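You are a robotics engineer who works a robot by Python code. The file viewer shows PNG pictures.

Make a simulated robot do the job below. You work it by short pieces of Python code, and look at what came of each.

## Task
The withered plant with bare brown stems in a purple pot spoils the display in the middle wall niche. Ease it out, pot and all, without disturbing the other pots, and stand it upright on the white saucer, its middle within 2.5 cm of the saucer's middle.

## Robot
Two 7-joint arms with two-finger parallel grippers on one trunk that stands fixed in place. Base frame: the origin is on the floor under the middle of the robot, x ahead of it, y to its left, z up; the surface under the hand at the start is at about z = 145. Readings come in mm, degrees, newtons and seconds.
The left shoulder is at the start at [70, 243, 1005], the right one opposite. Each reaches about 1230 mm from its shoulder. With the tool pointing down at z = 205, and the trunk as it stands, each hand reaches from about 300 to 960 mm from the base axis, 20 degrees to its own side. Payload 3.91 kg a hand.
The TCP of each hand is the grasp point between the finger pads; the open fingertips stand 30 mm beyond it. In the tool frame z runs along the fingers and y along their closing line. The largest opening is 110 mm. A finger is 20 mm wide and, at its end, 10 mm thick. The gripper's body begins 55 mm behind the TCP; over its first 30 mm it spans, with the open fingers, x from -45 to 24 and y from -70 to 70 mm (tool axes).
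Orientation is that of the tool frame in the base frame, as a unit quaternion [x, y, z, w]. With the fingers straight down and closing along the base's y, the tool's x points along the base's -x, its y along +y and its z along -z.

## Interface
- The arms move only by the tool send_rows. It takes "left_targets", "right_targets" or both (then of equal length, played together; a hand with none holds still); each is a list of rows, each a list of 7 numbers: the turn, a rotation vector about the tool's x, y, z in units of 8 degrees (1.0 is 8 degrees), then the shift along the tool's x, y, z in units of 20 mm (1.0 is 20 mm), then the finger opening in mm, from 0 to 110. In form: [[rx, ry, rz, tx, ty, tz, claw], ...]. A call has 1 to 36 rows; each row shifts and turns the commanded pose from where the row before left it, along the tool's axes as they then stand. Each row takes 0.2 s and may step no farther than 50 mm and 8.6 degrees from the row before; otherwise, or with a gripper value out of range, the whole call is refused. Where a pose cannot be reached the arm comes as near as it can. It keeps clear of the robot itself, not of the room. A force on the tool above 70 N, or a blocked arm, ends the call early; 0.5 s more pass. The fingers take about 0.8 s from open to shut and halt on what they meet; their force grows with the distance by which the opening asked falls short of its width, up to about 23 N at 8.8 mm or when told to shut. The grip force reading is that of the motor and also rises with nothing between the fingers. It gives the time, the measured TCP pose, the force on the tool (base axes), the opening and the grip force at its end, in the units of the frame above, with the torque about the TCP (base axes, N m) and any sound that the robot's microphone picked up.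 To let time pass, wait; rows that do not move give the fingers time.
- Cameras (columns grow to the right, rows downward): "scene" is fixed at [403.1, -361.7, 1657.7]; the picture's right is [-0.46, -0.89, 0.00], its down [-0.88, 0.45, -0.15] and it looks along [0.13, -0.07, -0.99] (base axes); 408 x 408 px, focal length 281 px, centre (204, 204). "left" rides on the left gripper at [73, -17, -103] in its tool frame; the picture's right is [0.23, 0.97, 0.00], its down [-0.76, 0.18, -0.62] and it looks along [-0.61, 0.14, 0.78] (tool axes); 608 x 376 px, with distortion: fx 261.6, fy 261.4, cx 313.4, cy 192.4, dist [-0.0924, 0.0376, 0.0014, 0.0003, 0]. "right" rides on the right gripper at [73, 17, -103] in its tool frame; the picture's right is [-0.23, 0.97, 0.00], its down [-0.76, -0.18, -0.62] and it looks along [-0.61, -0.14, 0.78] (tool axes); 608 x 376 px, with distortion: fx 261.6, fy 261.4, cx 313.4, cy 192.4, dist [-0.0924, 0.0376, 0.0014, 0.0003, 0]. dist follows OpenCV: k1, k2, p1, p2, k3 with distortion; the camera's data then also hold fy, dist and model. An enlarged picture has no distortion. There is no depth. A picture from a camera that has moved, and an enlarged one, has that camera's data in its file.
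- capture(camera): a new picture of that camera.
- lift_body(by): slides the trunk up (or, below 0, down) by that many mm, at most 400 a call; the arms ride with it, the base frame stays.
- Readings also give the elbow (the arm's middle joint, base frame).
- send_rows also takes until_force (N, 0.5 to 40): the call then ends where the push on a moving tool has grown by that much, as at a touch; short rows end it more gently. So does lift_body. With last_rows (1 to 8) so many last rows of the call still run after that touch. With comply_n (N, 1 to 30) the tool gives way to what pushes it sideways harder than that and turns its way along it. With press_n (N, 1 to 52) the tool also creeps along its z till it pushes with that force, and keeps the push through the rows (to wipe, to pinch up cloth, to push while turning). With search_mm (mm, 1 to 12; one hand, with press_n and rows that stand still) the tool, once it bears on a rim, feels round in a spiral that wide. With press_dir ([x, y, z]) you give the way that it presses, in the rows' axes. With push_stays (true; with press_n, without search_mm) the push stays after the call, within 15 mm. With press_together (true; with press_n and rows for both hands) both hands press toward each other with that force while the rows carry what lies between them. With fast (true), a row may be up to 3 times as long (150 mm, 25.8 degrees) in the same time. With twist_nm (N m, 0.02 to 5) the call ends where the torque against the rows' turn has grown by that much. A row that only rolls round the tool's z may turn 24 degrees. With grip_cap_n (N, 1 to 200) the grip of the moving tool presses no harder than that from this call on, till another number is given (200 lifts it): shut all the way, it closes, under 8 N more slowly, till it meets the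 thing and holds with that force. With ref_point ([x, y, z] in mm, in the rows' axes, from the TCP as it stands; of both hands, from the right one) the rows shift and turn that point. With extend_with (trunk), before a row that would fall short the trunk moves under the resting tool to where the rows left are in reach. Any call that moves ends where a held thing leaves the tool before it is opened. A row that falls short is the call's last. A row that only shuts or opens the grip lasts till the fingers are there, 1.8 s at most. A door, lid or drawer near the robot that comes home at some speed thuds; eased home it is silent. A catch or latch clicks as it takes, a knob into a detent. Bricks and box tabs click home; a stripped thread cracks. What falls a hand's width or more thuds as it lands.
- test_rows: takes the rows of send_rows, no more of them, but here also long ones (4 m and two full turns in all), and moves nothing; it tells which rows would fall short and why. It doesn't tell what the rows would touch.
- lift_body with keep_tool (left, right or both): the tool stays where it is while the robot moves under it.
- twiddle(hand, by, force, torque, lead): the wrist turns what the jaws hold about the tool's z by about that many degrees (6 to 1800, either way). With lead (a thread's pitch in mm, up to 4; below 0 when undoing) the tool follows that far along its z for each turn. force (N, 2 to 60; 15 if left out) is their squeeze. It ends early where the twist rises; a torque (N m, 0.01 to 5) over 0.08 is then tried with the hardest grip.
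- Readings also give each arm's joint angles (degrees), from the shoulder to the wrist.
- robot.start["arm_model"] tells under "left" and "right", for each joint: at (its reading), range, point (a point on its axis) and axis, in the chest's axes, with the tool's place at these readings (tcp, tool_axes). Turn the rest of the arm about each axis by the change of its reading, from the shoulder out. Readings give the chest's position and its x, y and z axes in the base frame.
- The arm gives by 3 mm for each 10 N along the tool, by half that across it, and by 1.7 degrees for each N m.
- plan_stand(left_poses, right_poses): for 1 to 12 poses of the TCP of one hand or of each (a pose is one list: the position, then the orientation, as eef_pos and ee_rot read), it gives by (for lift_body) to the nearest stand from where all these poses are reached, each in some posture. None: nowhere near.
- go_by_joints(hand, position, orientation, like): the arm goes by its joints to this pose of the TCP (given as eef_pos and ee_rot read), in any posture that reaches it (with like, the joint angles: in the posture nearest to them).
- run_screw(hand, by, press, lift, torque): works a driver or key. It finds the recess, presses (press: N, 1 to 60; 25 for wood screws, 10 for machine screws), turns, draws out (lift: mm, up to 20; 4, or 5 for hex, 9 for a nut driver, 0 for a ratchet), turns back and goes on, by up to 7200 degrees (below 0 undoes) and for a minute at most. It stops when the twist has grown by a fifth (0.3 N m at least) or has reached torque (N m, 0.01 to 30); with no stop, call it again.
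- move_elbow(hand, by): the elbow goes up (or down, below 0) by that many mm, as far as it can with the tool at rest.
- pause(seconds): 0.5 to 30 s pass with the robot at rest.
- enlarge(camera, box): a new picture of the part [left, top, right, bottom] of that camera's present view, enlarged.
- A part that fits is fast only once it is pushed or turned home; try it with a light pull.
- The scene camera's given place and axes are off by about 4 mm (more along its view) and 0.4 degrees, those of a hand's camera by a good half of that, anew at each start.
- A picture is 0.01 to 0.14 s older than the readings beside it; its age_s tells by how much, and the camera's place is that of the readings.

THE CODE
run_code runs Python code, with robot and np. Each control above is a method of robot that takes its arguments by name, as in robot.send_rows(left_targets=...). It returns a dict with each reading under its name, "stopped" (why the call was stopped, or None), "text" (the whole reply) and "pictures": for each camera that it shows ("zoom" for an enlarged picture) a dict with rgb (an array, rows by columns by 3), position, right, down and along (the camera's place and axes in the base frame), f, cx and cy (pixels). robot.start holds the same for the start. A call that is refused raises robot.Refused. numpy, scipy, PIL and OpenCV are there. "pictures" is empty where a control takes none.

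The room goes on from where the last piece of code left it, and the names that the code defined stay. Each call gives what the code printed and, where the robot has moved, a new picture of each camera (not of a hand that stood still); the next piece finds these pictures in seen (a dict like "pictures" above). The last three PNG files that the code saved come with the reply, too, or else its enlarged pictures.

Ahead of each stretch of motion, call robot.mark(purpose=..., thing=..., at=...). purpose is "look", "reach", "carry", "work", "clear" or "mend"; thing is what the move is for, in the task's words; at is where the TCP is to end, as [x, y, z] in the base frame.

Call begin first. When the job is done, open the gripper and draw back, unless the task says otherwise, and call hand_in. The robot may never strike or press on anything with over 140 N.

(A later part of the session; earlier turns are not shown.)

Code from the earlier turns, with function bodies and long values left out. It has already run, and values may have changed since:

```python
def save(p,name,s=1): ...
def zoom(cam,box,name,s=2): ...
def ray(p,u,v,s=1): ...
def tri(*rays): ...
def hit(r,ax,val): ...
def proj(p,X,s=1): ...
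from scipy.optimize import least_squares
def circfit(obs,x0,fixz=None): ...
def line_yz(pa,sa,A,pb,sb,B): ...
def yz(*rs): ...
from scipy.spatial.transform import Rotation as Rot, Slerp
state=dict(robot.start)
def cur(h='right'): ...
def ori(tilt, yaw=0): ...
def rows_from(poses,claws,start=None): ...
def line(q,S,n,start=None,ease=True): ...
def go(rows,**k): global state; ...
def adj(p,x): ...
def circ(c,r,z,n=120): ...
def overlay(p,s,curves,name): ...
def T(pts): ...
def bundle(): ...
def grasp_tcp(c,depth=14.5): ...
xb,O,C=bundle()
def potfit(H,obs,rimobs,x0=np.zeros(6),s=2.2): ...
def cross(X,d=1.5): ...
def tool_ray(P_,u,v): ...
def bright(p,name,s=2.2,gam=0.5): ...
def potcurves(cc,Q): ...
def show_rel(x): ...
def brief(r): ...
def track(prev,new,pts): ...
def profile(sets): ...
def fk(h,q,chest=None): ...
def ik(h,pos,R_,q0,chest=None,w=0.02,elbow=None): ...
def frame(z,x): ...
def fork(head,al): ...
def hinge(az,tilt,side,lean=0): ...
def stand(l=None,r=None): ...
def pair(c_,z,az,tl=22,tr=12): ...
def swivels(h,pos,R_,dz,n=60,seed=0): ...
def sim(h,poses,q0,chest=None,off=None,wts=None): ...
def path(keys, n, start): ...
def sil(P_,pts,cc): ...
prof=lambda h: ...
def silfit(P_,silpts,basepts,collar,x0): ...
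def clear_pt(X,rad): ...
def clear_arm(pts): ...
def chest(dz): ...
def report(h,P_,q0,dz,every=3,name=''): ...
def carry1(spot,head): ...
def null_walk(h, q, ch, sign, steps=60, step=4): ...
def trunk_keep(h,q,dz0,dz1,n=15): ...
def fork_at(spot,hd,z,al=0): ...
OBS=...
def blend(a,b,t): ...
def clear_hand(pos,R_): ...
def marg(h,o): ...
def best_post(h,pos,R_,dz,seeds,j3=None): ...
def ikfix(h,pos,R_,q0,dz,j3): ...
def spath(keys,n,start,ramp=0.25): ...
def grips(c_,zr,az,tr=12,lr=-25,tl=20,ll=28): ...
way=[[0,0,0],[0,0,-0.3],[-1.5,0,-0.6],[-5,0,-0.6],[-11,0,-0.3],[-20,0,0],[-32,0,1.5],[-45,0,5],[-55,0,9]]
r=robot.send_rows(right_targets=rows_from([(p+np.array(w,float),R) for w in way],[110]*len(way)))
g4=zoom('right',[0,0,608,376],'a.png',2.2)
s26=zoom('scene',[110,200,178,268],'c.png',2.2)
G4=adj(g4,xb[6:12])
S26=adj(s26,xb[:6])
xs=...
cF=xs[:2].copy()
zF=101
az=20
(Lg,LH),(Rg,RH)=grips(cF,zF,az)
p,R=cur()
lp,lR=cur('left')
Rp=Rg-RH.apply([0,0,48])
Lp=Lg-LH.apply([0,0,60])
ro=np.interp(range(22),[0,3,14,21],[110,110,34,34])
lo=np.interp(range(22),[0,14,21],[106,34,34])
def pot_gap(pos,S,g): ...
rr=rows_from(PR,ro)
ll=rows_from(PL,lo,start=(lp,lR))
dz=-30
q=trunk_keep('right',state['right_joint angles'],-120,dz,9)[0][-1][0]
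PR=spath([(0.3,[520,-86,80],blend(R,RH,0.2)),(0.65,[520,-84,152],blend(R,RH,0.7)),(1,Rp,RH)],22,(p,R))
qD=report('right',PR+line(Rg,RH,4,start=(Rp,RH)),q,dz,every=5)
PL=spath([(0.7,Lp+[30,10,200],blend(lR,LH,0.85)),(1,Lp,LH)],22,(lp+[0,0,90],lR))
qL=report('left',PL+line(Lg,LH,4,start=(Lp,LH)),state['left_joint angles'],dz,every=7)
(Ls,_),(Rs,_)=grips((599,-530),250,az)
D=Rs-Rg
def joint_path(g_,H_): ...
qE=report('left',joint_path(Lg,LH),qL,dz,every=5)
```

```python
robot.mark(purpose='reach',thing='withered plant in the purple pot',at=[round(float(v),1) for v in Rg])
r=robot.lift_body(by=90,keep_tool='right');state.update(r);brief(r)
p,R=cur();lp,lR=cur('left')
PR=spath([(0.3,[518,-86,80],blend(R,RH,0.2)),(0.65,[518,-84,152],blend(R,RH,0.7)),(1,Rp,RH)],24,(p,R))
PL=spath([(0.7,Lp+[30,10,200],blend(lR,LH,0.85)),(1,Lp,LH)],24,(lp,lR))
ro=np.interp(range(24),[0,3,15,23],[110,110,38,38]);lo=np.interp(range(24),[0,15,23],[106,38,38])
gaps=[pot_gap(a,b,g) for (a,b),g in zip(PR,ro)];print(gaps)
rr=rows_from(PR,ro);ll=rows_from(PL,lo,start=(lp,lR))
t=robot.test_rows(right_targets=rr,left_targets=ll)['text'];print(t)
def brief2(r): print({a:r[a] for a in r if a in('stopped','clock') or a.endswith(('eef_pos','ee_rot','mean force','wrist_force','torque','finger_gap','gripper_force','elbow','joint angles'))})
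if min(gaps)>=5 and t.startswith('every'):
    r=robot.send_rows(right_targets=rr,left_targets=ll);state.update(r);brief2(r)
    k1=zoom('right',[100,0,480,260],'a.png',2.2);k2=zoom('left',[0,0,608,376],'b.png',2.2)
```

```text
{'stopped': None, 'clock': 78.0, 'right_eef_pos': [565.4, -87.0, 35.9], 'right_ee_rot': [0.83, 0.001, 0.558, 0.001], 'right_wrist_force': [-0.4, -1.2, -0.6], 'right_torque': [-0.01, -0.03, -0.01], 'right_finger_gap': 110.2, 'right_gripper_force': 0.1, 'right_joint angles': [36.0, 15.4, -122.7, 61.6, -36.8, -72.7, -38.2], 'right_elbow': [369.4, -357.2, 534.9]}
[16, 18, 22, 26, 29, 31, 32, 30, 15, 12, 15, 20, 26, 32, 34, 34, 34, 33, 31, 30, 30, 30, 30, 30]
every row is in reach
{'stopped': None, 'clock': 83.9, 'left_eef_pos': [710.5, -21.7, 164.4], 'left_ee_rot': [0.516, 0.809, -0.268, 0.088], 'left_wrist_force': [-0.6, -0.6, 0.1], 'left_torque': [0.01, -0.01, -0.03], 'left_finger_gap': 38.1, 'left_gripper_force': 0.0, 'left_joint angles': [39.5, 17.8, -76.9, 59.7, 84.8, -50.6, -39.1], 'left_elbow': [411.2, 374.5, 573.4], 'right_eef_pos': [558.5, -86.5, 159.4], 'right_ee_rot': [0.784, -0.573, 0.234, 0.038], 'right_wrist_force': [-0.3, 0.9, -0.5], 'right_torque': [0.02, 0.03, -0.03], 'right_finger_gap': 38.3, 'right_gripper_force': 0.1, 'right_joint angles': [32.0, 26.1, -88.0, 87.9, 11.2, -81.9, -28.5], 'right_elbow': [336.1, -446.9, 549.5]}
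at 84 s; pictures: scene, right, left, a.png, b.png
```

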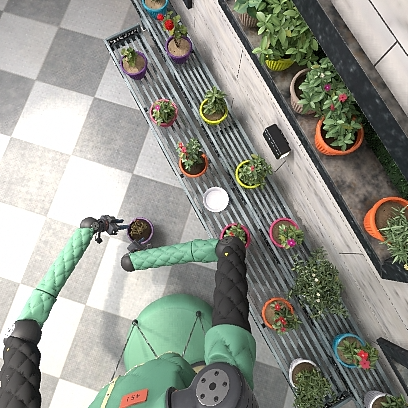

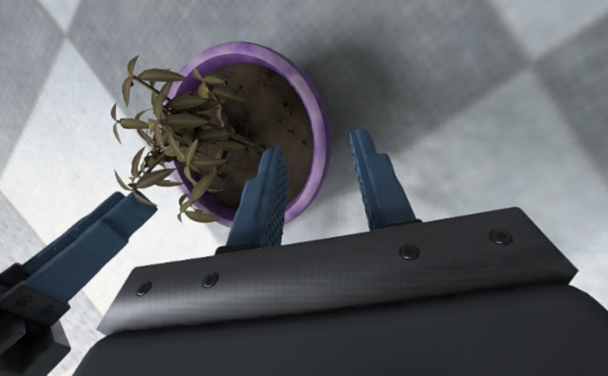

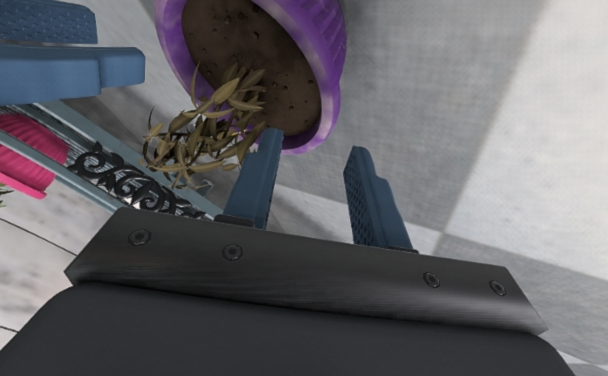

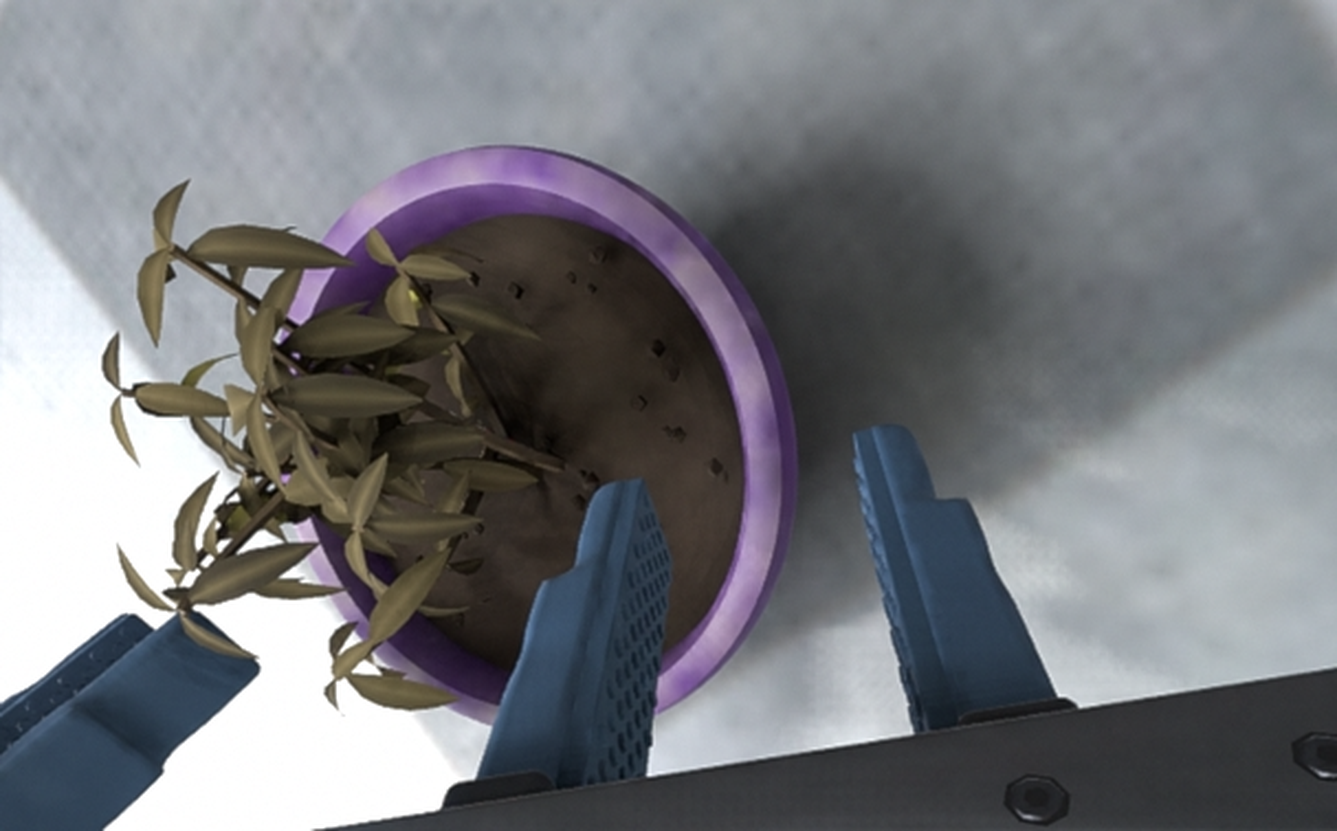

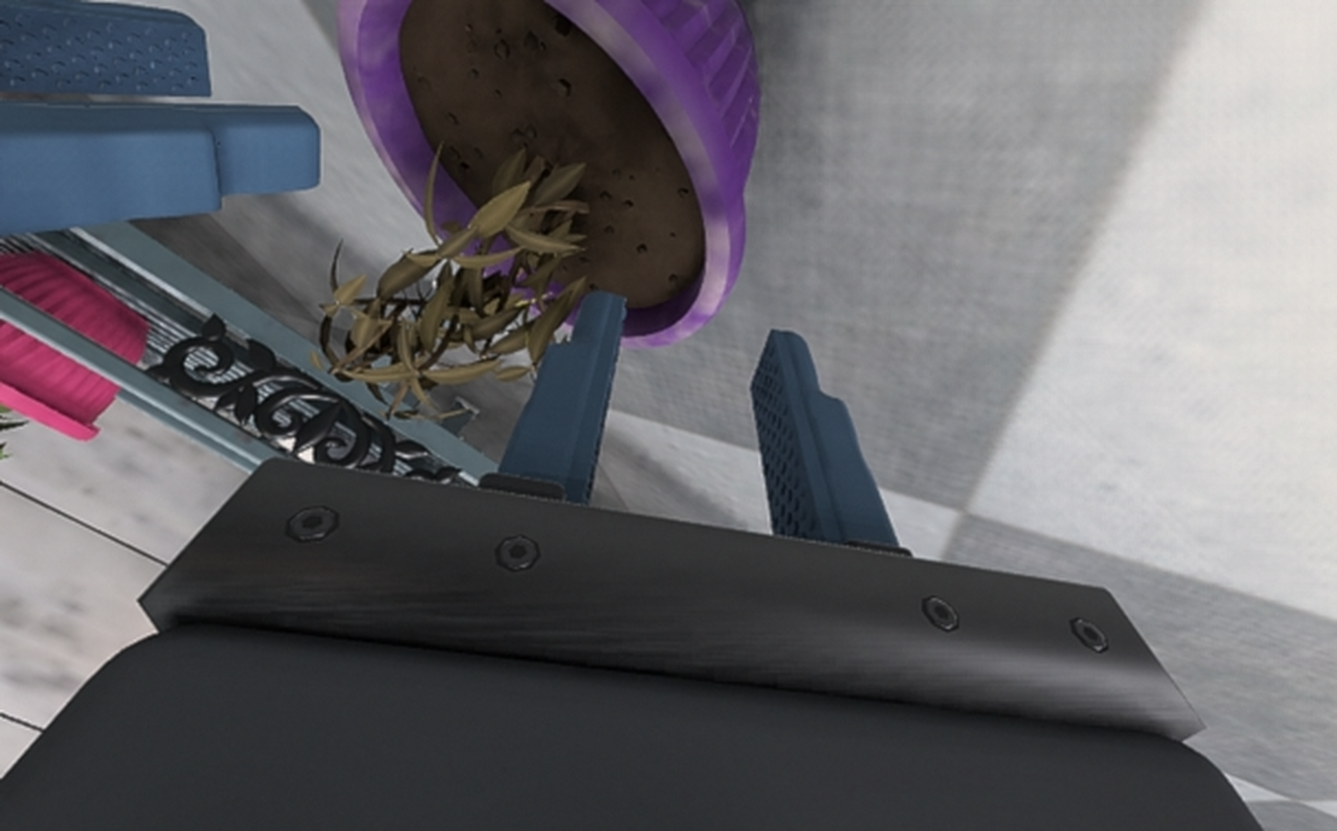

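```python
p,R=cur();lp,lR=cur('left')
def calib(P_,pos,S,obs_,x0=np.zeros(6)):
    def res(x):
        A_=adj(P_,x);r_=list((x-x0)/np.array([1.7,1.7,1.7,.2,.2,.2]))
        for v,uv in obs_:
            o,d=ray(A_,*uv,2.2);r_+=list(np.cross(pos+S.apply(v)-o,d)/0.7)
        return r_
    f=least_squares(res,x0);print('calib',f.x.round(2),np.abs(f.fun[6:]).max().round(1));return f.x
xl=calib(k2,lp,lR,[([10,-19.3,29],(626,298)),([10,19.3,29],(771,330)),([-10,19.3,29],(751,388))])
xr=calib(k1,p,R,[([10,-19.4,29],(641,479)),([-10,-19.4,29],(671,570)),([10,19.4,29],(853,433))],xb[6:12])
def rimfit(P_,inner,outer,x0):
    def res(x):
        r_=[]
        for pts,rr_ in ((inner,64.7),(outer,72.3)):
            for uv in pts:
                o,d=ray(P_,*uv,2.2);X=o+d*(x[2]-o[2])/d[2];r_.append(np.hypot(X[0]-x[0],X[1]-x[1])-rr_)
        return r_
    f=least_squares(res,x0);print('rim',f.x.round(1),np.round(f.fun,1));return f.x
cR=rimfit(adj(k1,xr),[(345,255),(400,207),(490,183),(580,205),(660,265),(715,350),(744,450),(735,560),(690,635),(490,702),(400,650),(340,585)],[(330,235),(400,172),(500,147),(455,708),(320,575)],[641,-87,102])
cL=rimfit(adj(k2,xl),[(358,40),(375,115),(420,195),(555,10),(620,75),(675,160),(704,240),(695,305),(640,337)],[(340,30),(358,110),(400,185),(650,346)],[641,-87,102])
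ra=np.array([np.cos(np.radians(az)),np.sin(np.radians(az)),0])
print('R bead',R.inv().apply(cR-[0,0,6]-66*ra-p).round(1),'L bead',lR.inv().apply(cL-[0,0,6]+66*ra-lp).round(1))
```

```text
calib [-1.26 -1.62  0.83  0.05 -0.06  0.  ] 0.7
calib [-3.09 -2.04  0.58  0.1   0.1   0.21] 1.0
rim [643.9 -86.3 102. ] [ 0.3  0.5  0.5  0.2  0.  -0.3  0.2  0.4 -1.   0.8  0.3  1.6 -1.3 -0.4
  0.2 -0.7 -1.3]
rim [644.1 -85.1 100.7] [ 2.   0.2 -1.9  0.7 -0.9 -1.8 -0.2  1.3  1.5  0.3  0.3 -1.  -0.6]
R bead [-0.8 -0.6 71.2] L bead [-1.   6.8 80.6]
at 84 s; pictures: none, as the robot has not moved
```

```python
bR=R.inv().apply(cR-[0,0,6]-66*ra-p)-[0,0,23];bL=lR.inv().apply(cL-[0,0,6]+66*ra-lp)-[0,0,21.6]
n=12
def steps(b):
    w=np.array([.3,.3,.25,.15]+[0]*(n-4));return [[0,0,0,float(b[0]*w[i]/20),float(b[1]*w[i]/20),float(b[2]/n/20),38] for i in range(n)]
r=robot.send_rows(right_targets=steps(bR),left_targets=steps(bL),until_force=3);state.update(r);brief2(r)
k3=zoom('right',[100,0,480,260],'a.png',2.2);k4=zoom('left',[100,0,480,260],'b.png',2.2)
s27=zoom('scene',[105,200,173,268],'c.png',2.2)
```

```text
{'stopped': None, 'clock': 86.7, 'left_eef_pos': [709.5, -50.6, 113.2], 'left_ee_rot': [0.516, 0.809, -0.269, 0.088], 'left_wrist_force': [0.2, 0.5, -0.5], 'left_torque': [0.02, 0.0, 0.01], 'left_finger_gap': 38.1, 'left_gripper_force': 0.0, 'left_joint angles': [37.8, 10.9, -75.3, 47.9, 86.1, -49.2, -46.3], 'left_elbow': [406.6, 310.4, 557.0], 'right_eef_pos': [573.1, -102.0, 115.3], 'right_ee_rot': [0.784, -0.573, 0.234, 0.038], 'right_wrist_force': [-0.2, -0.7, -0.1], 'right_torque': [-0.02, -0.03, -0.02], 'right_finger_gap': 38.3, 'right_gripper_force': 0.0, 'right_joint angles': [31.3, 24.5, -87.9, 80.8, 10.6, -76.4, -29.2], 'right_elbow': [335.8, -433.2, 539.8]}
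at 87 s; pictures: scene, right, left, a.png, b.png, c.png
```

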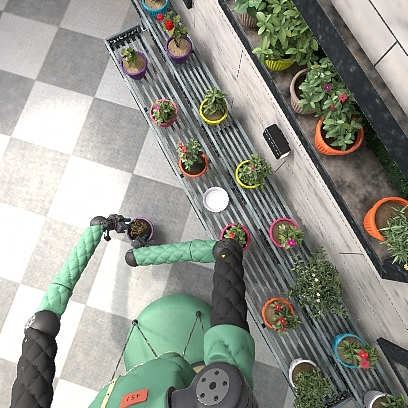

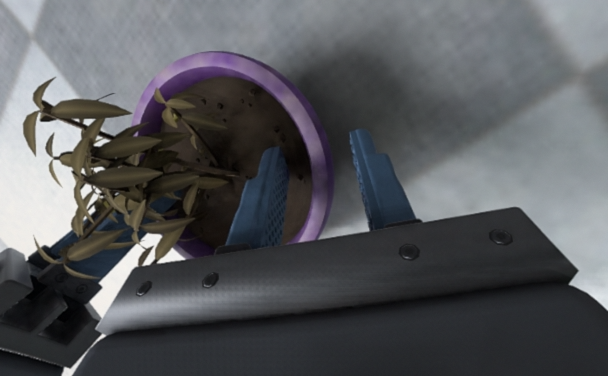

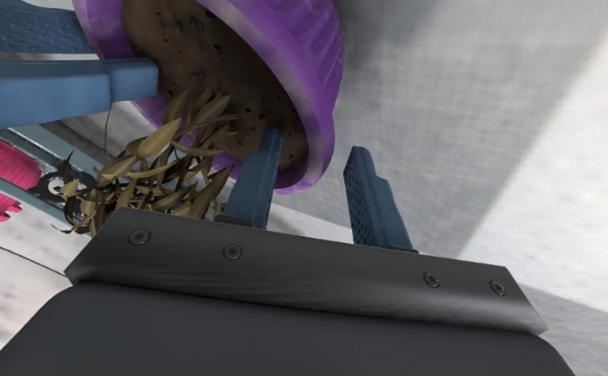

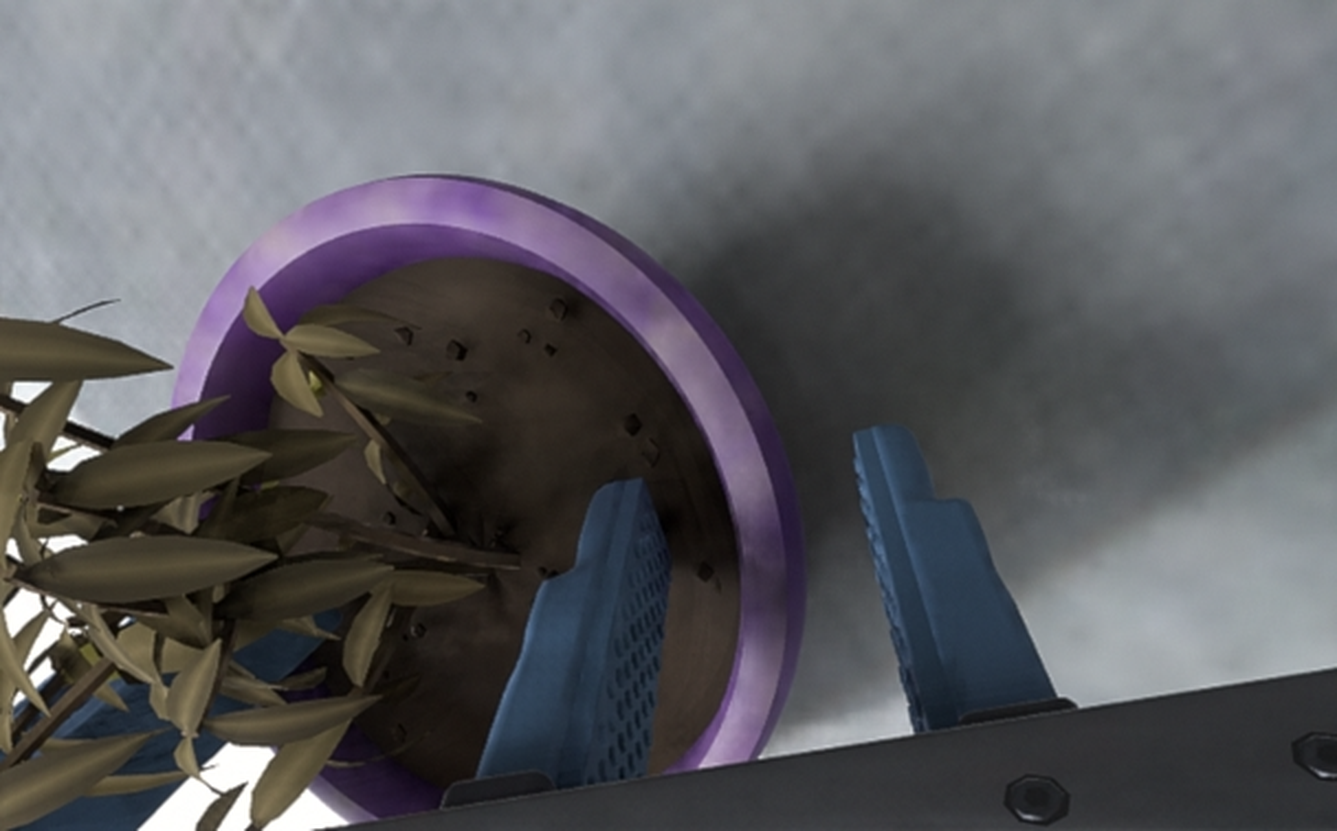

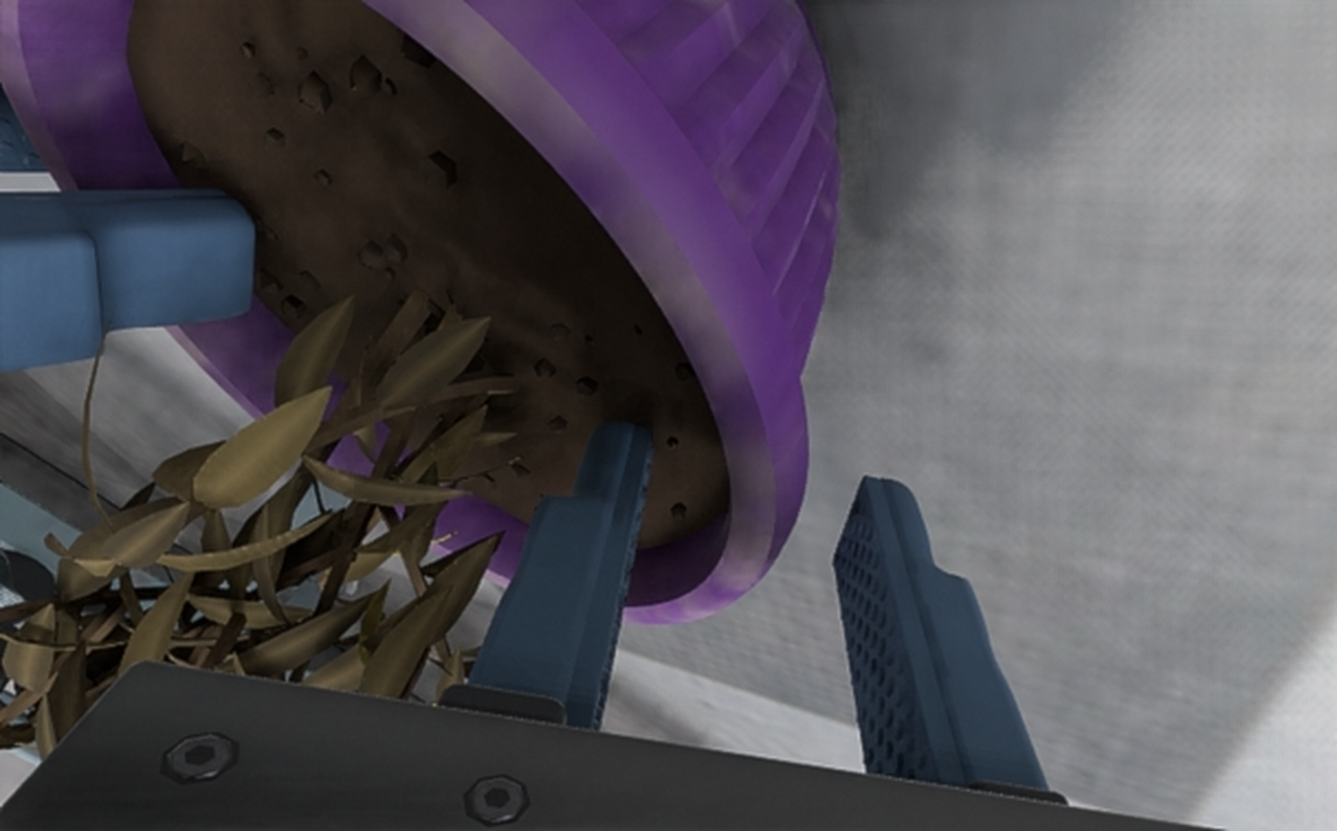

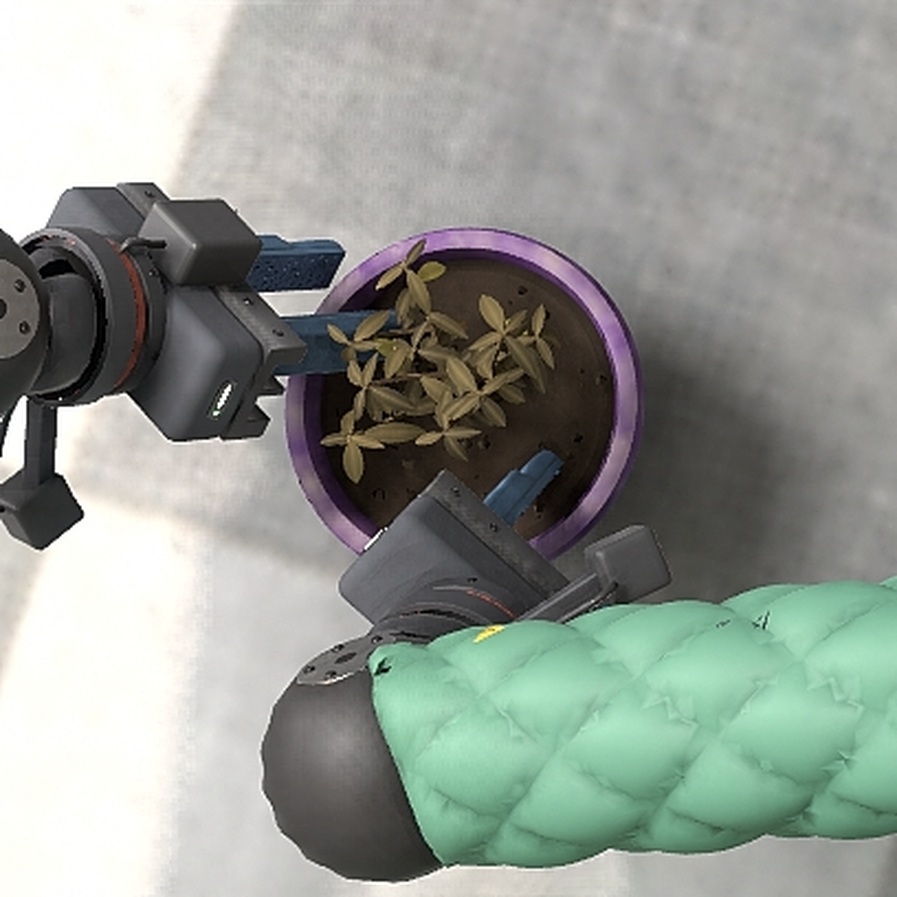

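```python
import inspect
print(state.keys())
print(D, OBS)
r=robot.capture(camera='scene'); 
print(r['text'])
```

```text
dict_keys(['stopped', 'text', 'clock', 'left_eef_pos', 'left_ee_rot', 'left_wrist_force', 'left_torque', 'left_finger_gap', 'left_gripper_force', 'left_joint angles', 'left_elbow', 'right_eef_pos', 'right_ee_rot', 'right_wrist_force', 'right_torque', 'right_finger_gap', 'right_gripper_force', 'right_joint angles', 'right_elbow', 'trunk travel left (down, up)', 'chest position', 'chest axes', 'pictures', 'arm_model', "right joints allow a turn about the tool's z of", 'stopped in row 12 (right hand)', 'left_mean force', 'right_mean force', 'stopped in row 4 (right hand)', 'stopped in row 5 (right hand)', 'stopped in row 7 (right hand)', "left joints allow a turn about the tool's z of"])
[ -42.53314805 -442.53801127  149.        ] [(377, -518, 80, 430), (815, -505, 90, 490), (-30, -528, 90, 430), (622, -741, 85, 470), (270, -745, 85, 450), (0, -760, 150, 560), (1080, -485, 80, 440)]
taken
at 87 s; pictures: none, as the robot has not moved
```

```python
pl,Rl=cur('left');pr,Rr=cur('right')
robot.mark(purpose='reach',thing='withered plant in the purple pot',at=[float(x) for x in pr])
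rows=[[0,0,0,0,0,0,c] for c in (30,23,16,8,0,0)]
r=robot.send_rows(left_targets=rows,right_targets=rows);state.update(r);brief2(r);print(r['text'][:1500])
k5=zoom('right',[100,0,480,260],'k5.png',2.2);k6=zoom('left',[100,0,480,260],'k6.png',2.2)
```

```text
{'stopped': None, 'clock': 88.5, 'left_eef_pos': [711.6, -49.7, 112.9], 'left_ee_rot': [0.519, 0.808, -0.266, 0.086], 'left_wrist_force': [2.8, 1.2, -0.9], 'left_mean force': [1.27, 0.77, 0.18], 'left_torque': [0.07, -0.11, 0.07], 'left_finger_gap': 13.5, 'left_gripper_force': 23.5, 'left_joint angles': [38.0, 10.8, -75.4, 47.7, 85.9, -49.5, -46.3], 'left_elbow': [409.9, 308.7, 556.4], 'right_eef_pos': [572.2, -101.8, 116.1], 'right_ee_rot': [0.782, -0.578, 0.229, 0.039], 'right_wrist_force': [-2.9, -3.3, -0.3], 'right_mean force': [-0.83, -0.97, -0.02], 'right_torque': [-0.24, 0.18, -0.18], 'right_finger_gap': 12.8, 'right_gripper_force': 23.1, 'right_joint angles': [31.2, 24.6, -87.6, 80.9, 11.2, -76.4, -29.2], 'right_elbow': [333.8, -433.0, 543.5]}
clock: 88.5
left_eef_pos: [711.6, -49.7, 112.9]
left_ee_rot: [0.519, 0.808, -0.266, 0.086]
left_wrist_force: [2.8, 1.2, -0.9]
left_mean force: [1.27, 0.77, 0.18]
left_torque: [0.07, -0.11, 0.07]
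left_finger_gap: 13.5
left_gripper_force: 23.5
left_joint angles: [38.0, 10.8, -75.4, 47.7, 85.9, -49.5, -46.3]
left_elbow: [409.9, 308.7, 556.4]
right_eef_pos: [572.2, -101.8, 116.1]
right_ee_rot: [0.782, -0.578, 0.229, 0.039]
right_wrist_force: [-2.9, -3.3, -0.3]
right_mean force: [-0.83, -0.97, -0.02]
right_torque: [-0.24, 0.18, -0.18]
right_finger_gap: 12.8
right_gripper_force: 23.1
right_joint angles: [31.2, 24.6, -87.6, 80.9, 11.2, -76.4, -29.2]
right_elbow: [333.8, -433.0, 543.5]
left joints allow a turn about the tool's z of: [120.0, -220.0]
right joints allow a turn about the tool's z of: [250.0, -180.0]
trunk travel left (down, up): [-421.0, 519.0]
chest position: [7.8, -0.7, 976.0]
chest axes: [[1.0, 0.0, -0.0084], [0.0, 1.0, 0.0008], [0.0084, -0.0008, 1.0]]
at 89 s; pictures: scene, right, left, k5.png, k6.png
```

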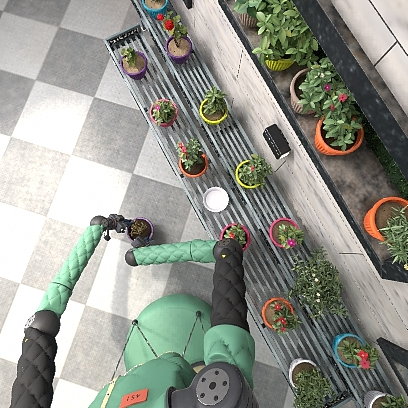

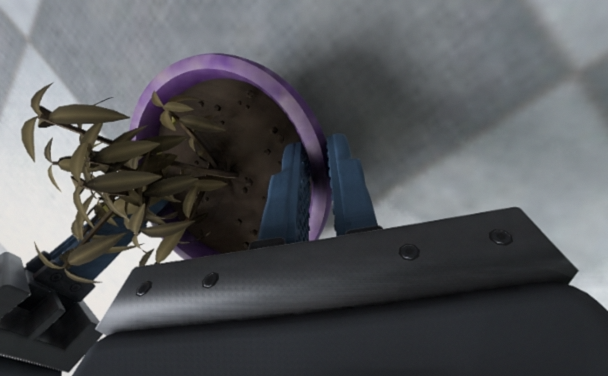

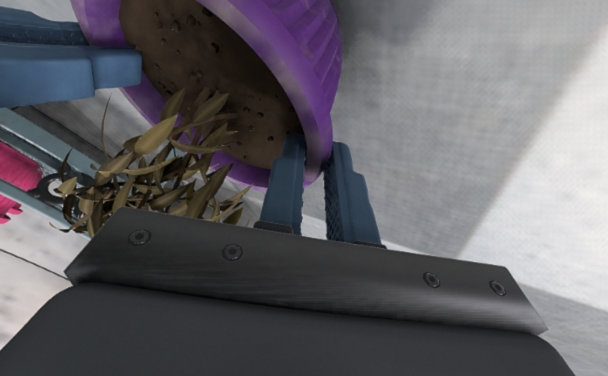

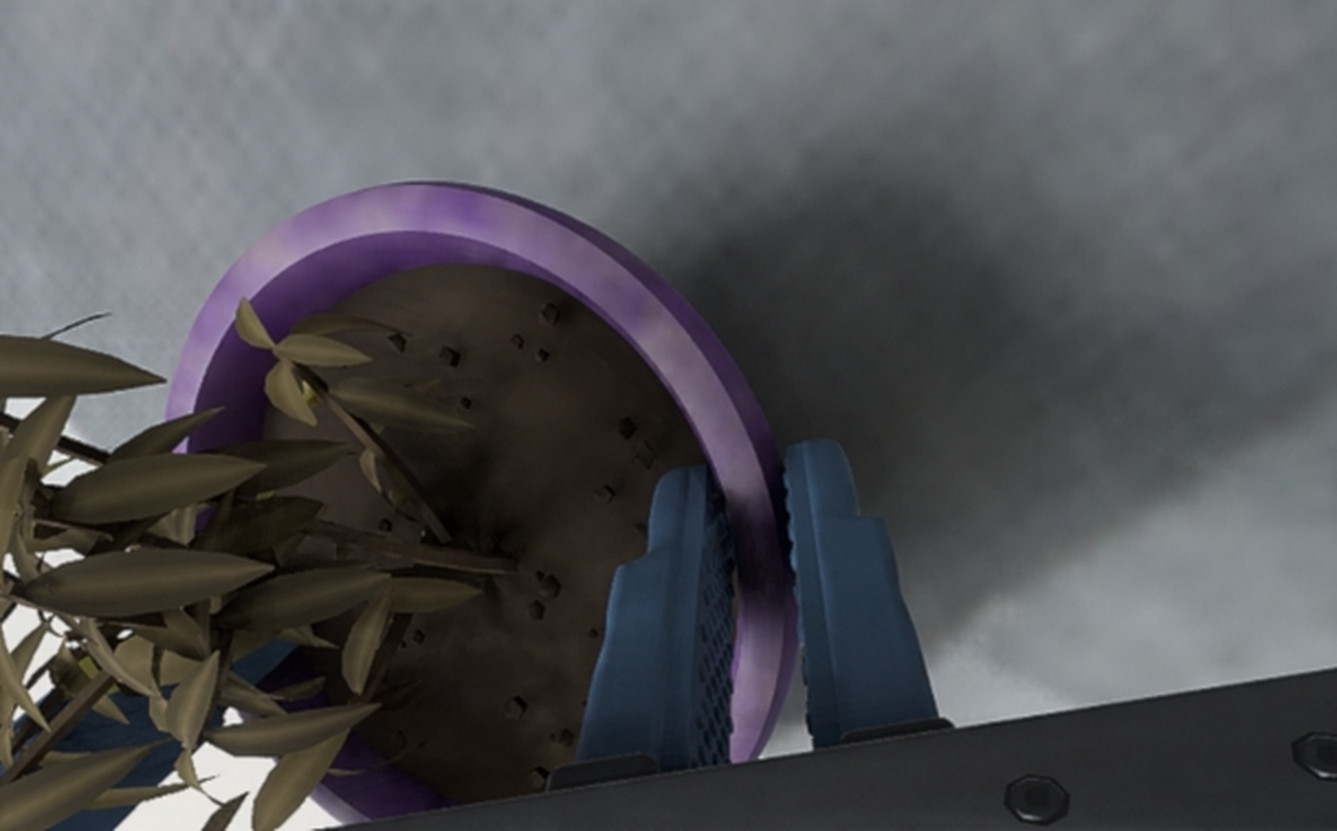

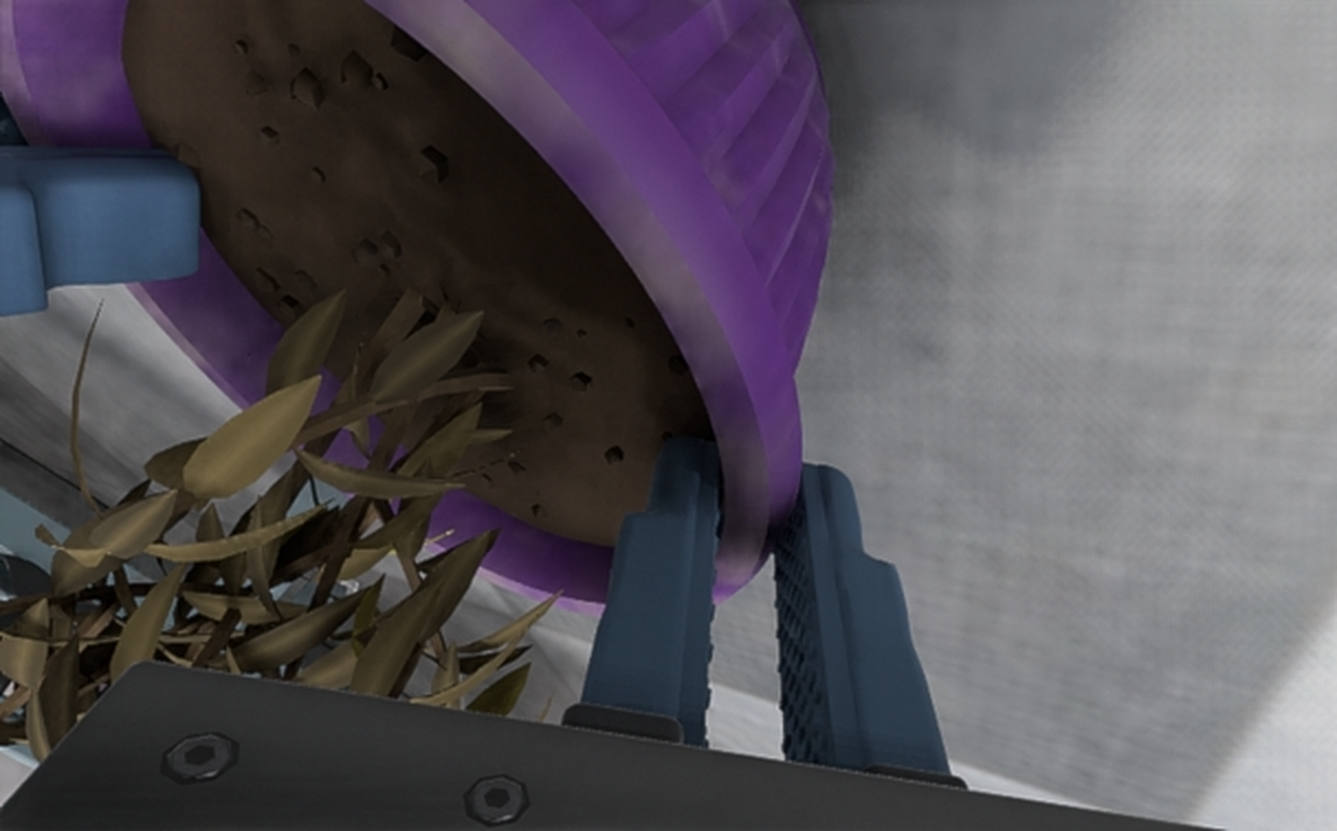

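```python
pl,Rl=cur('left');pr,Rr=cur('right')
qL=np.array(state['left_joint angles']);qR=np.array(state['right_joint angles'])
Dn=np.array([599-644,-531+86.])
def jp(g_,H_,n=34): return spath([(0.3,g_+[0,-30,170],H_),(0.55,g_+[Dn[0]*0.35,-170,240],H_),(1,g_+[Dn[0],Dn[1],240],H_)],n,(g_,H_))
report('left',jp(pl,Rl),qL,-30,4)
report('right',jp(pr,Rr),qR,-30,4)
nw=null_walk('right',qR,chest(-30),+1)
for q,pts in nw[::3]: print(q.round(),pts[3].round())
```

```text
left dz -30 worst (30, 1) err 0.0
    [712. -51. 149.] [ 39.  13. -76.  53.  85. -51. -42.] [412. 329. 565.] (262, 9)
    [712. -61. 226.] [ 42.  18. -77.  66.  82. -53. -31.] [425. 372. 589.] (339, 9)
    [711. -84. 291.] [ 45.  19. -78.  73.  80. -56. -24.] [441. 385. 609.] (388, 1)
    [ 703. -163.  341.] [ 47.  15. -79.  75.  77. -58. -15.] [464. 344. 619.] (312, 1)
    [ 692. -254.  353.] [ 48.   7. -80.  71.  74. -57. -11.] [476. 270. 619.] (227, 1)
    [ 683. -339.  353.] [ 49.  -2. -81.  63.  73. -57. -10.] [477. 189. 623.] (149, 1)
    [ 674. -426.  353.] [ 49. -12. -81.  52.  73. -55. -11.] [466.  98. 637.] (77, 1)
    [ 667. -486.  353.] [ 49. -20. -81.  41.  74. -54. -14.] [449.  25. 657.] (35, 1)
    [ 667. -495.  353.] [ 49. -21. -80.  39.  74. -54. -15.] [445.  13. 661.] (30, 1)
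 right dz -30 worst (34, 8) err 0.0
    [ 572. -103.  152.] [ 32.  26. -87.  85.  13. -79. -30.] [ 337. -448.  553.] (44, 0)
    [ 572. -113.  229.] [ 34.  31. -86.  96.  15. -86. -31.] [ 344. -487.  579.] (61, 0)
    [ 572. -137.  294.] [ 36.  35. -84. 104.  18. -90. -32.] [ 345. -524.  606.] (84, 0)
    [ 563. -215.  344.] [ 37.  45. -83. 112.  20. -90. -34.] [ 320. -598.  654.] (111, 0)
    [ 553. -306.  356.] [ 37.  54. -82. 115.  21. -84. -36.] [ 279. -660.  703.] (115, 0)
    [ 543. -391.  356.] [ 36.  62. -82. 115.  22. -76. -38.] [ 239. -704.  750.] (83, 8)
    [ 534. -478.  356.] [ 35.  69. -82. 114.  23. -67. -41.] [ 201. -736.  797.] (51, 8)
    [ 528. -538.  356.] [ 34.  74. -82. 112.  24. -61. -43.] [ 178. -751.  827.] (36, 8)
    [ 527. -547.  356.] [ 34.  74. -82. 111.  24. -60. -43.] [ 175. -753.  831.] (34, 8)
[ 33.  25. -90.  81.  13. -76. -27.] [ 343. -435.  552.]
[ 38.  24. -99.  81.  17. -75. -22.] [ 378. -432.  575.]
[  43.   23. -107.   81.   21.  -73.  -17.] [ 411. -424.  599.]
[  48.   21. -115.   81.   26.  -71.  -12.] [ 443. -410.  623.]
[  53.   19. -123.   81.   30.  -68.   -7.] [ 473. -390.  648.]
[  58.   16. -131.   81.   34.  -65.   -2.] [ 500. -364.  673.]
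[  62.   12. -138.   81.   38.  -62.    4.] [ 524. -332.  698.]
[  65.    8. -146.   81.   42.  -58.    9.] [ 543. -295.  721.]
at 89 s; pictures: none, as the robot has not moved
```

```python
for k in (6,12,18,21):
    q=nw[min(k,len(nw)-1)][0]
    print(nw[min(k,len(nw)-1)][1][3].round())
    report('right',jp(pr,Rr),q,-30,8)
z=zoom('scene',[100,100,408,408],'s.png',1.5)
```

```text
[ 411. -424.  599.]
 right dz -30 worst (35, 8) err 0.0
    [ 572. -113.  229.] [  49.   29. -105.   96.   25.  -81.  -18.] [ 429. -477.  648.] (119, 0)
    [ 563. -215.  344.] [  55.   44. -104.  112.   27.  -84.  -21.] [ 402. -592.  732.] (156, 0)
    [ 543. -391.  356.] [  56.   61. -107.  115.   25.  -72.  -28.] [ 303. -701.  809.] (86, 8)
    [ 528. -538.  356.] [  57.   73. -108.  112.   25.  -58.  -35.] [ 222. -750.  865.] (37, 8)
    [ 527. -547.  356.] [  57.   74. -108.  111.   25.  -58.  -36.] [ 218. -752.  867.] (35, 8)
[ 473. -390.  648.]
 right dz -30 worst (46, 8) err 0.0
    [ 572. -113.  229.] [  61.   25. -122.   96.   33.  -75.   -7.] [ 497. -441.  712.] (184, 0)
    [ 563. -215.  344.] [  70.   39. -123.  112.   33.  -78.  -10.] [ 473. -559.  806.] (200, 0)
    [ 543. -391.  356.] [  74.   57. -129.  115.   27.  -67.  -17.] [ 370. -678.  866.] (109, 8)
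    [ 528. -538.  356.] [  77.   69. -133.  112.   25.  -55.  -27.] [ 273. -739.  905.] (48, 8)
    [ 527. -547.  356.] [  77.   70. -133.  111.   25.  -54.  -27.] [ 268. -741.  906.] (46, 8)
[ 524. -332.  698.]
 right dz -30 worst (50, 0) err 0.0
    [ 572. -113.  229.] [  71.   17. -138.   96.   41.  -67.    4.] [ 554. -376.  777.] (250, 0)
    [ 563. -215.  344.] [  82.   30. -141.  112.   39.  -69.    3.] [ 541. -489.  884.] (240, 0)
    [ 543. -391.  356.] [  86.   48. -147.  115.   29.  -61.   -6.] [ 440. -632.  922.] (120, 0)
    [ 528. -538.  356.] [  87.   64. -147.  112.   24.  -52.  -19.] [ 317. -722.  935.] (51, 0)
    [ 527. -547.  356.] [  87.   65. -147.  111.   24.  -52.  -20.] [ 311. -725.  936.] (50, 0)
[ 543. -295.  721.]
 right dz -30 worst (50, 0) err 0.0
    [ 572. -113.  229.] [  75.   12. -145.   96.   44.  -63.   10.] [ 575. -333.  808.] (279, 1)
    [ 563. -215.  344.] [  86.   25. -147.  112.   40.  -65.    8.] [ 562. -454.  910.] (252, 0)
    [ 543. -391.  356.] [  86.   48. -147.  115.   29.  -61.   -6.] [ 439. -633.  921.] (120, 0)
    [ 528. -538.  356.] [  87.   64. -147.  112.   24.  -52.  -19.] [ 318. -722.  935.] (51, 0)
    [ 527. -547.  356.] [  87.   65. -147.  111.   24.  -52.  -20.] [ 311. -725.  936.] (50, 0)
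at 89 s; pictures: s.png
```

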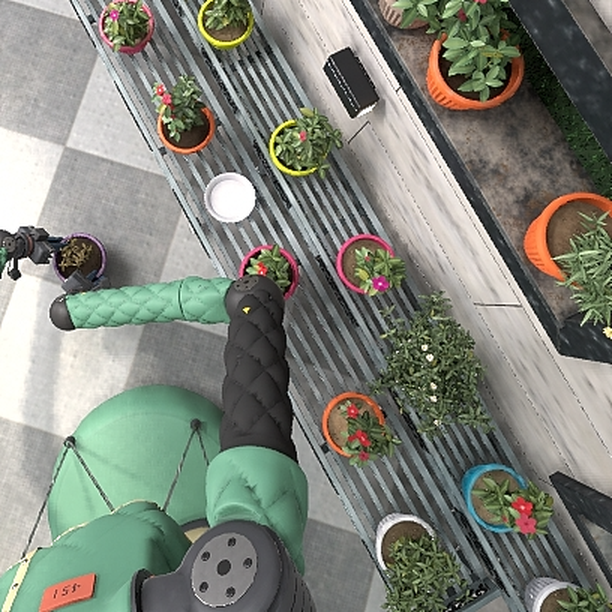

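```python
robot.mark(purpose='carry',thing='withered plant in the purple pot',at=[527,-547,265])
r=robot.move_elbow(hand='right',by=150);state.update(r);brief2(r)
k5=zoom('right',[100,0,480,260],'k5.png',1.6);k6=zoom('left',[100,0,480,260],'k6.png',1.6)
```

```text
{'stopped': None, 'clock': 90.5, 'left_eef_pos': [711.6, -49.3, 112.8], 'left_ee_rot': [0.519, 0.808, -0.267, 0.085], 'left_wrist_force': [2.0, 3.1, 0.4], 'left_torque': [0.14, -0.15, 0.02], 'left_finger_gap': 13.5, 'left_gripper_force': 23.0, 'left_joint angles': [38.0, 11.0, -75.5, 48.0, 85.8, -49.5, -46.2], 'left_elbow': [409.3, 308.7, 557.9], 'right_eef_pos': [572.2, -101.8, 116.1], 'right_ee_rot': [0.781, -0.579, 0.23, 0.04], 'right_wrist_force': [-0.5, -1.6, 0.2], 'right_torque': [-0.12, 0.21, -0.31], 'right_finger_gap': 12.7, 'right_gripper_force': 22.5, 'right_joint angles': [60.6, 13.1, -136.5, 81.0, 37.2, -63.0, 2.5], 'right_elbow': [518.9, -338.1, 691.3]}
at 91 s; pictures: scene, k5.png, k6.png
```

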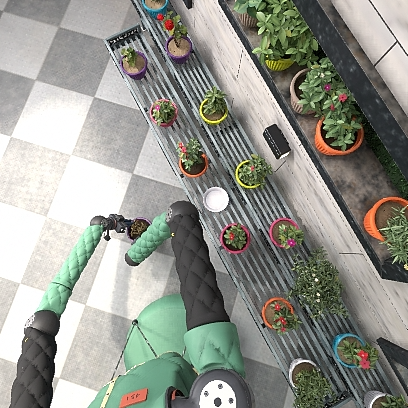

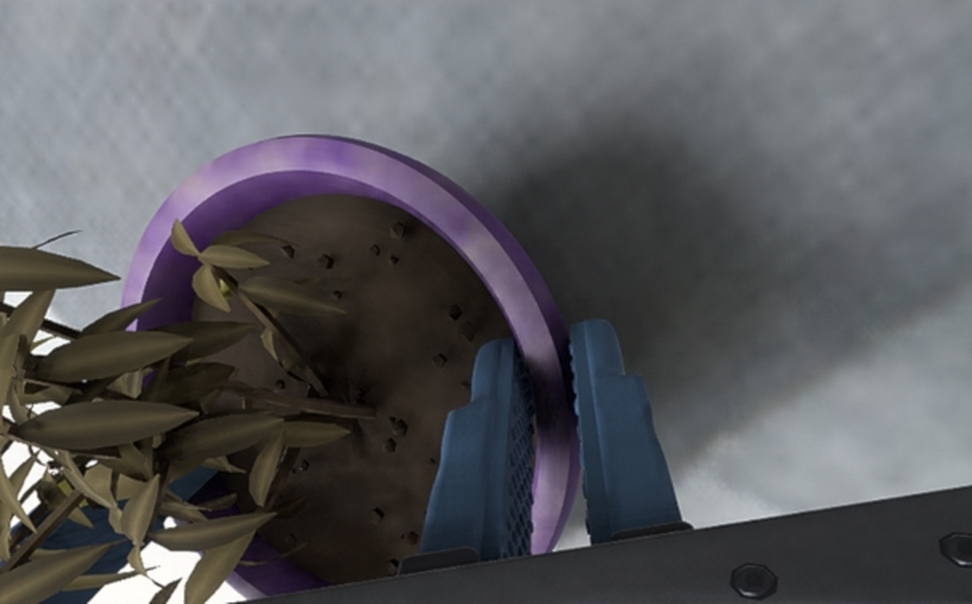

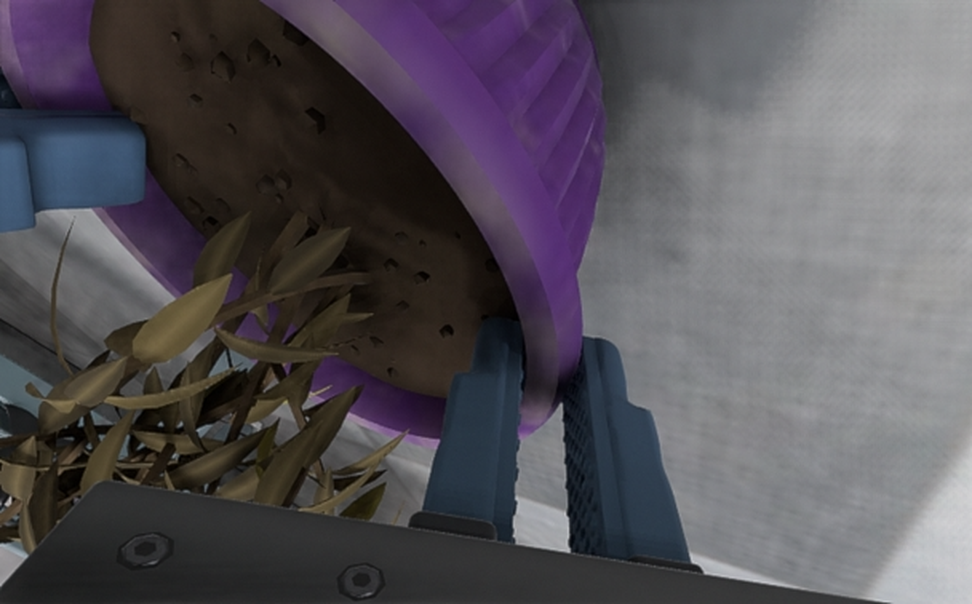

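```python
RLc=Rot.from_quat([0.516,0.809,-0.269,0.088]);RRc=Rot.from_quat([0.784,-0.573,0.234,0.038])
print('vs plan',np.degrees((LH.inv()*RLc).magnitude()),np.degrees((RH.inv()*RRc).magnitude()))
RLc=Rot.concatenate([RLc,LH]).mean();RRc=Rot.concatenate([RRc,RH]).mean()
def both_rows(offs,claw=0,extraL=None,extraR=None):
    offs=np.array(offs,float);d=np.diff(np.vstack([[0,0,0],offs]),axis=0);n=len(d)
    eL=np.zeros(3) if extraL is None else np.array(extraL)/n; eR=np.zeros(3) if extraR is None else np.array(extraR)/n
    L=[[0,0,0,*map(float,RLc.inv().apply(x+eL)/20),claw] for x in d];R=[[0,0,0,*map(float,RRc.inv().apply(x+eR)/20),claw] for x in d]
    return L,R
rel0=cur('left')[0]-cur('right')[0];pL0=cur('left')[0];pR0=cur('right')[0]
L,R=both_rows([[0,0,z] for z in (2,6,12,19,25,29,30,30,30)])
r=robot.send_rows(left_targets=L,right_targets=R);state.update(r);brief2(r)
print('rel',cur('left')[0]-cur('right')[0]-rel0)
k7=zoom('right',[100,0,480,260],'k5.png',1.6);k8=zoom('left',[100,0,480,260],'k6.png',1.6)
```

```text
vs plan 0.1925595168279663 0.4172165844865099
{'stopped': None, 'clock': 92.4, 'left_eef_pos': [711.4, -50.6, 142.9], 'left_ee_rot': [0.518, 0.809, -0.263, 0.088], 'left_wrist_force': [2.1, 1.7, -5.6], 'left_mean force': [1.55, 2.24, -4.55], 'left_torque': [0.26, -0.17, 0.02], 'left_finger_gap': 13.5, 'left_gripper_force': 23.0, 'left_joint angles': [39.4, 13.9, -77.5, 54.7, 84.5, -49.5, -40.4], 'left_elbow': [414.8, 335.3, 568.9], 'right_eef_pos': [573.0, -103.1, 143.1], 'right_ee_rot': [0.782, -0.577, 0.232, 0.04], 'right_wrist_force': [-1.6, -1.6, -4.6], 'right_mean force': [-1.32, -2.2, -4.29], 'right_torque': [-0.13, 0.14, -0.2], 'right_finger_gap': 12.7, 'right_gripper_force': 22.8, 'right_joint angles': [57.1, 19.3, -125.8, 85.4, 32.0, -69.8, -4.5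], 'right_elbow': [493.4, -394.2, 676.5]}
rel [-1.00000000e+00 -7.10542736e-15  3.10000000e+00]
at 92 s; pictures: scene, right, left, k5.png, k6.png
```

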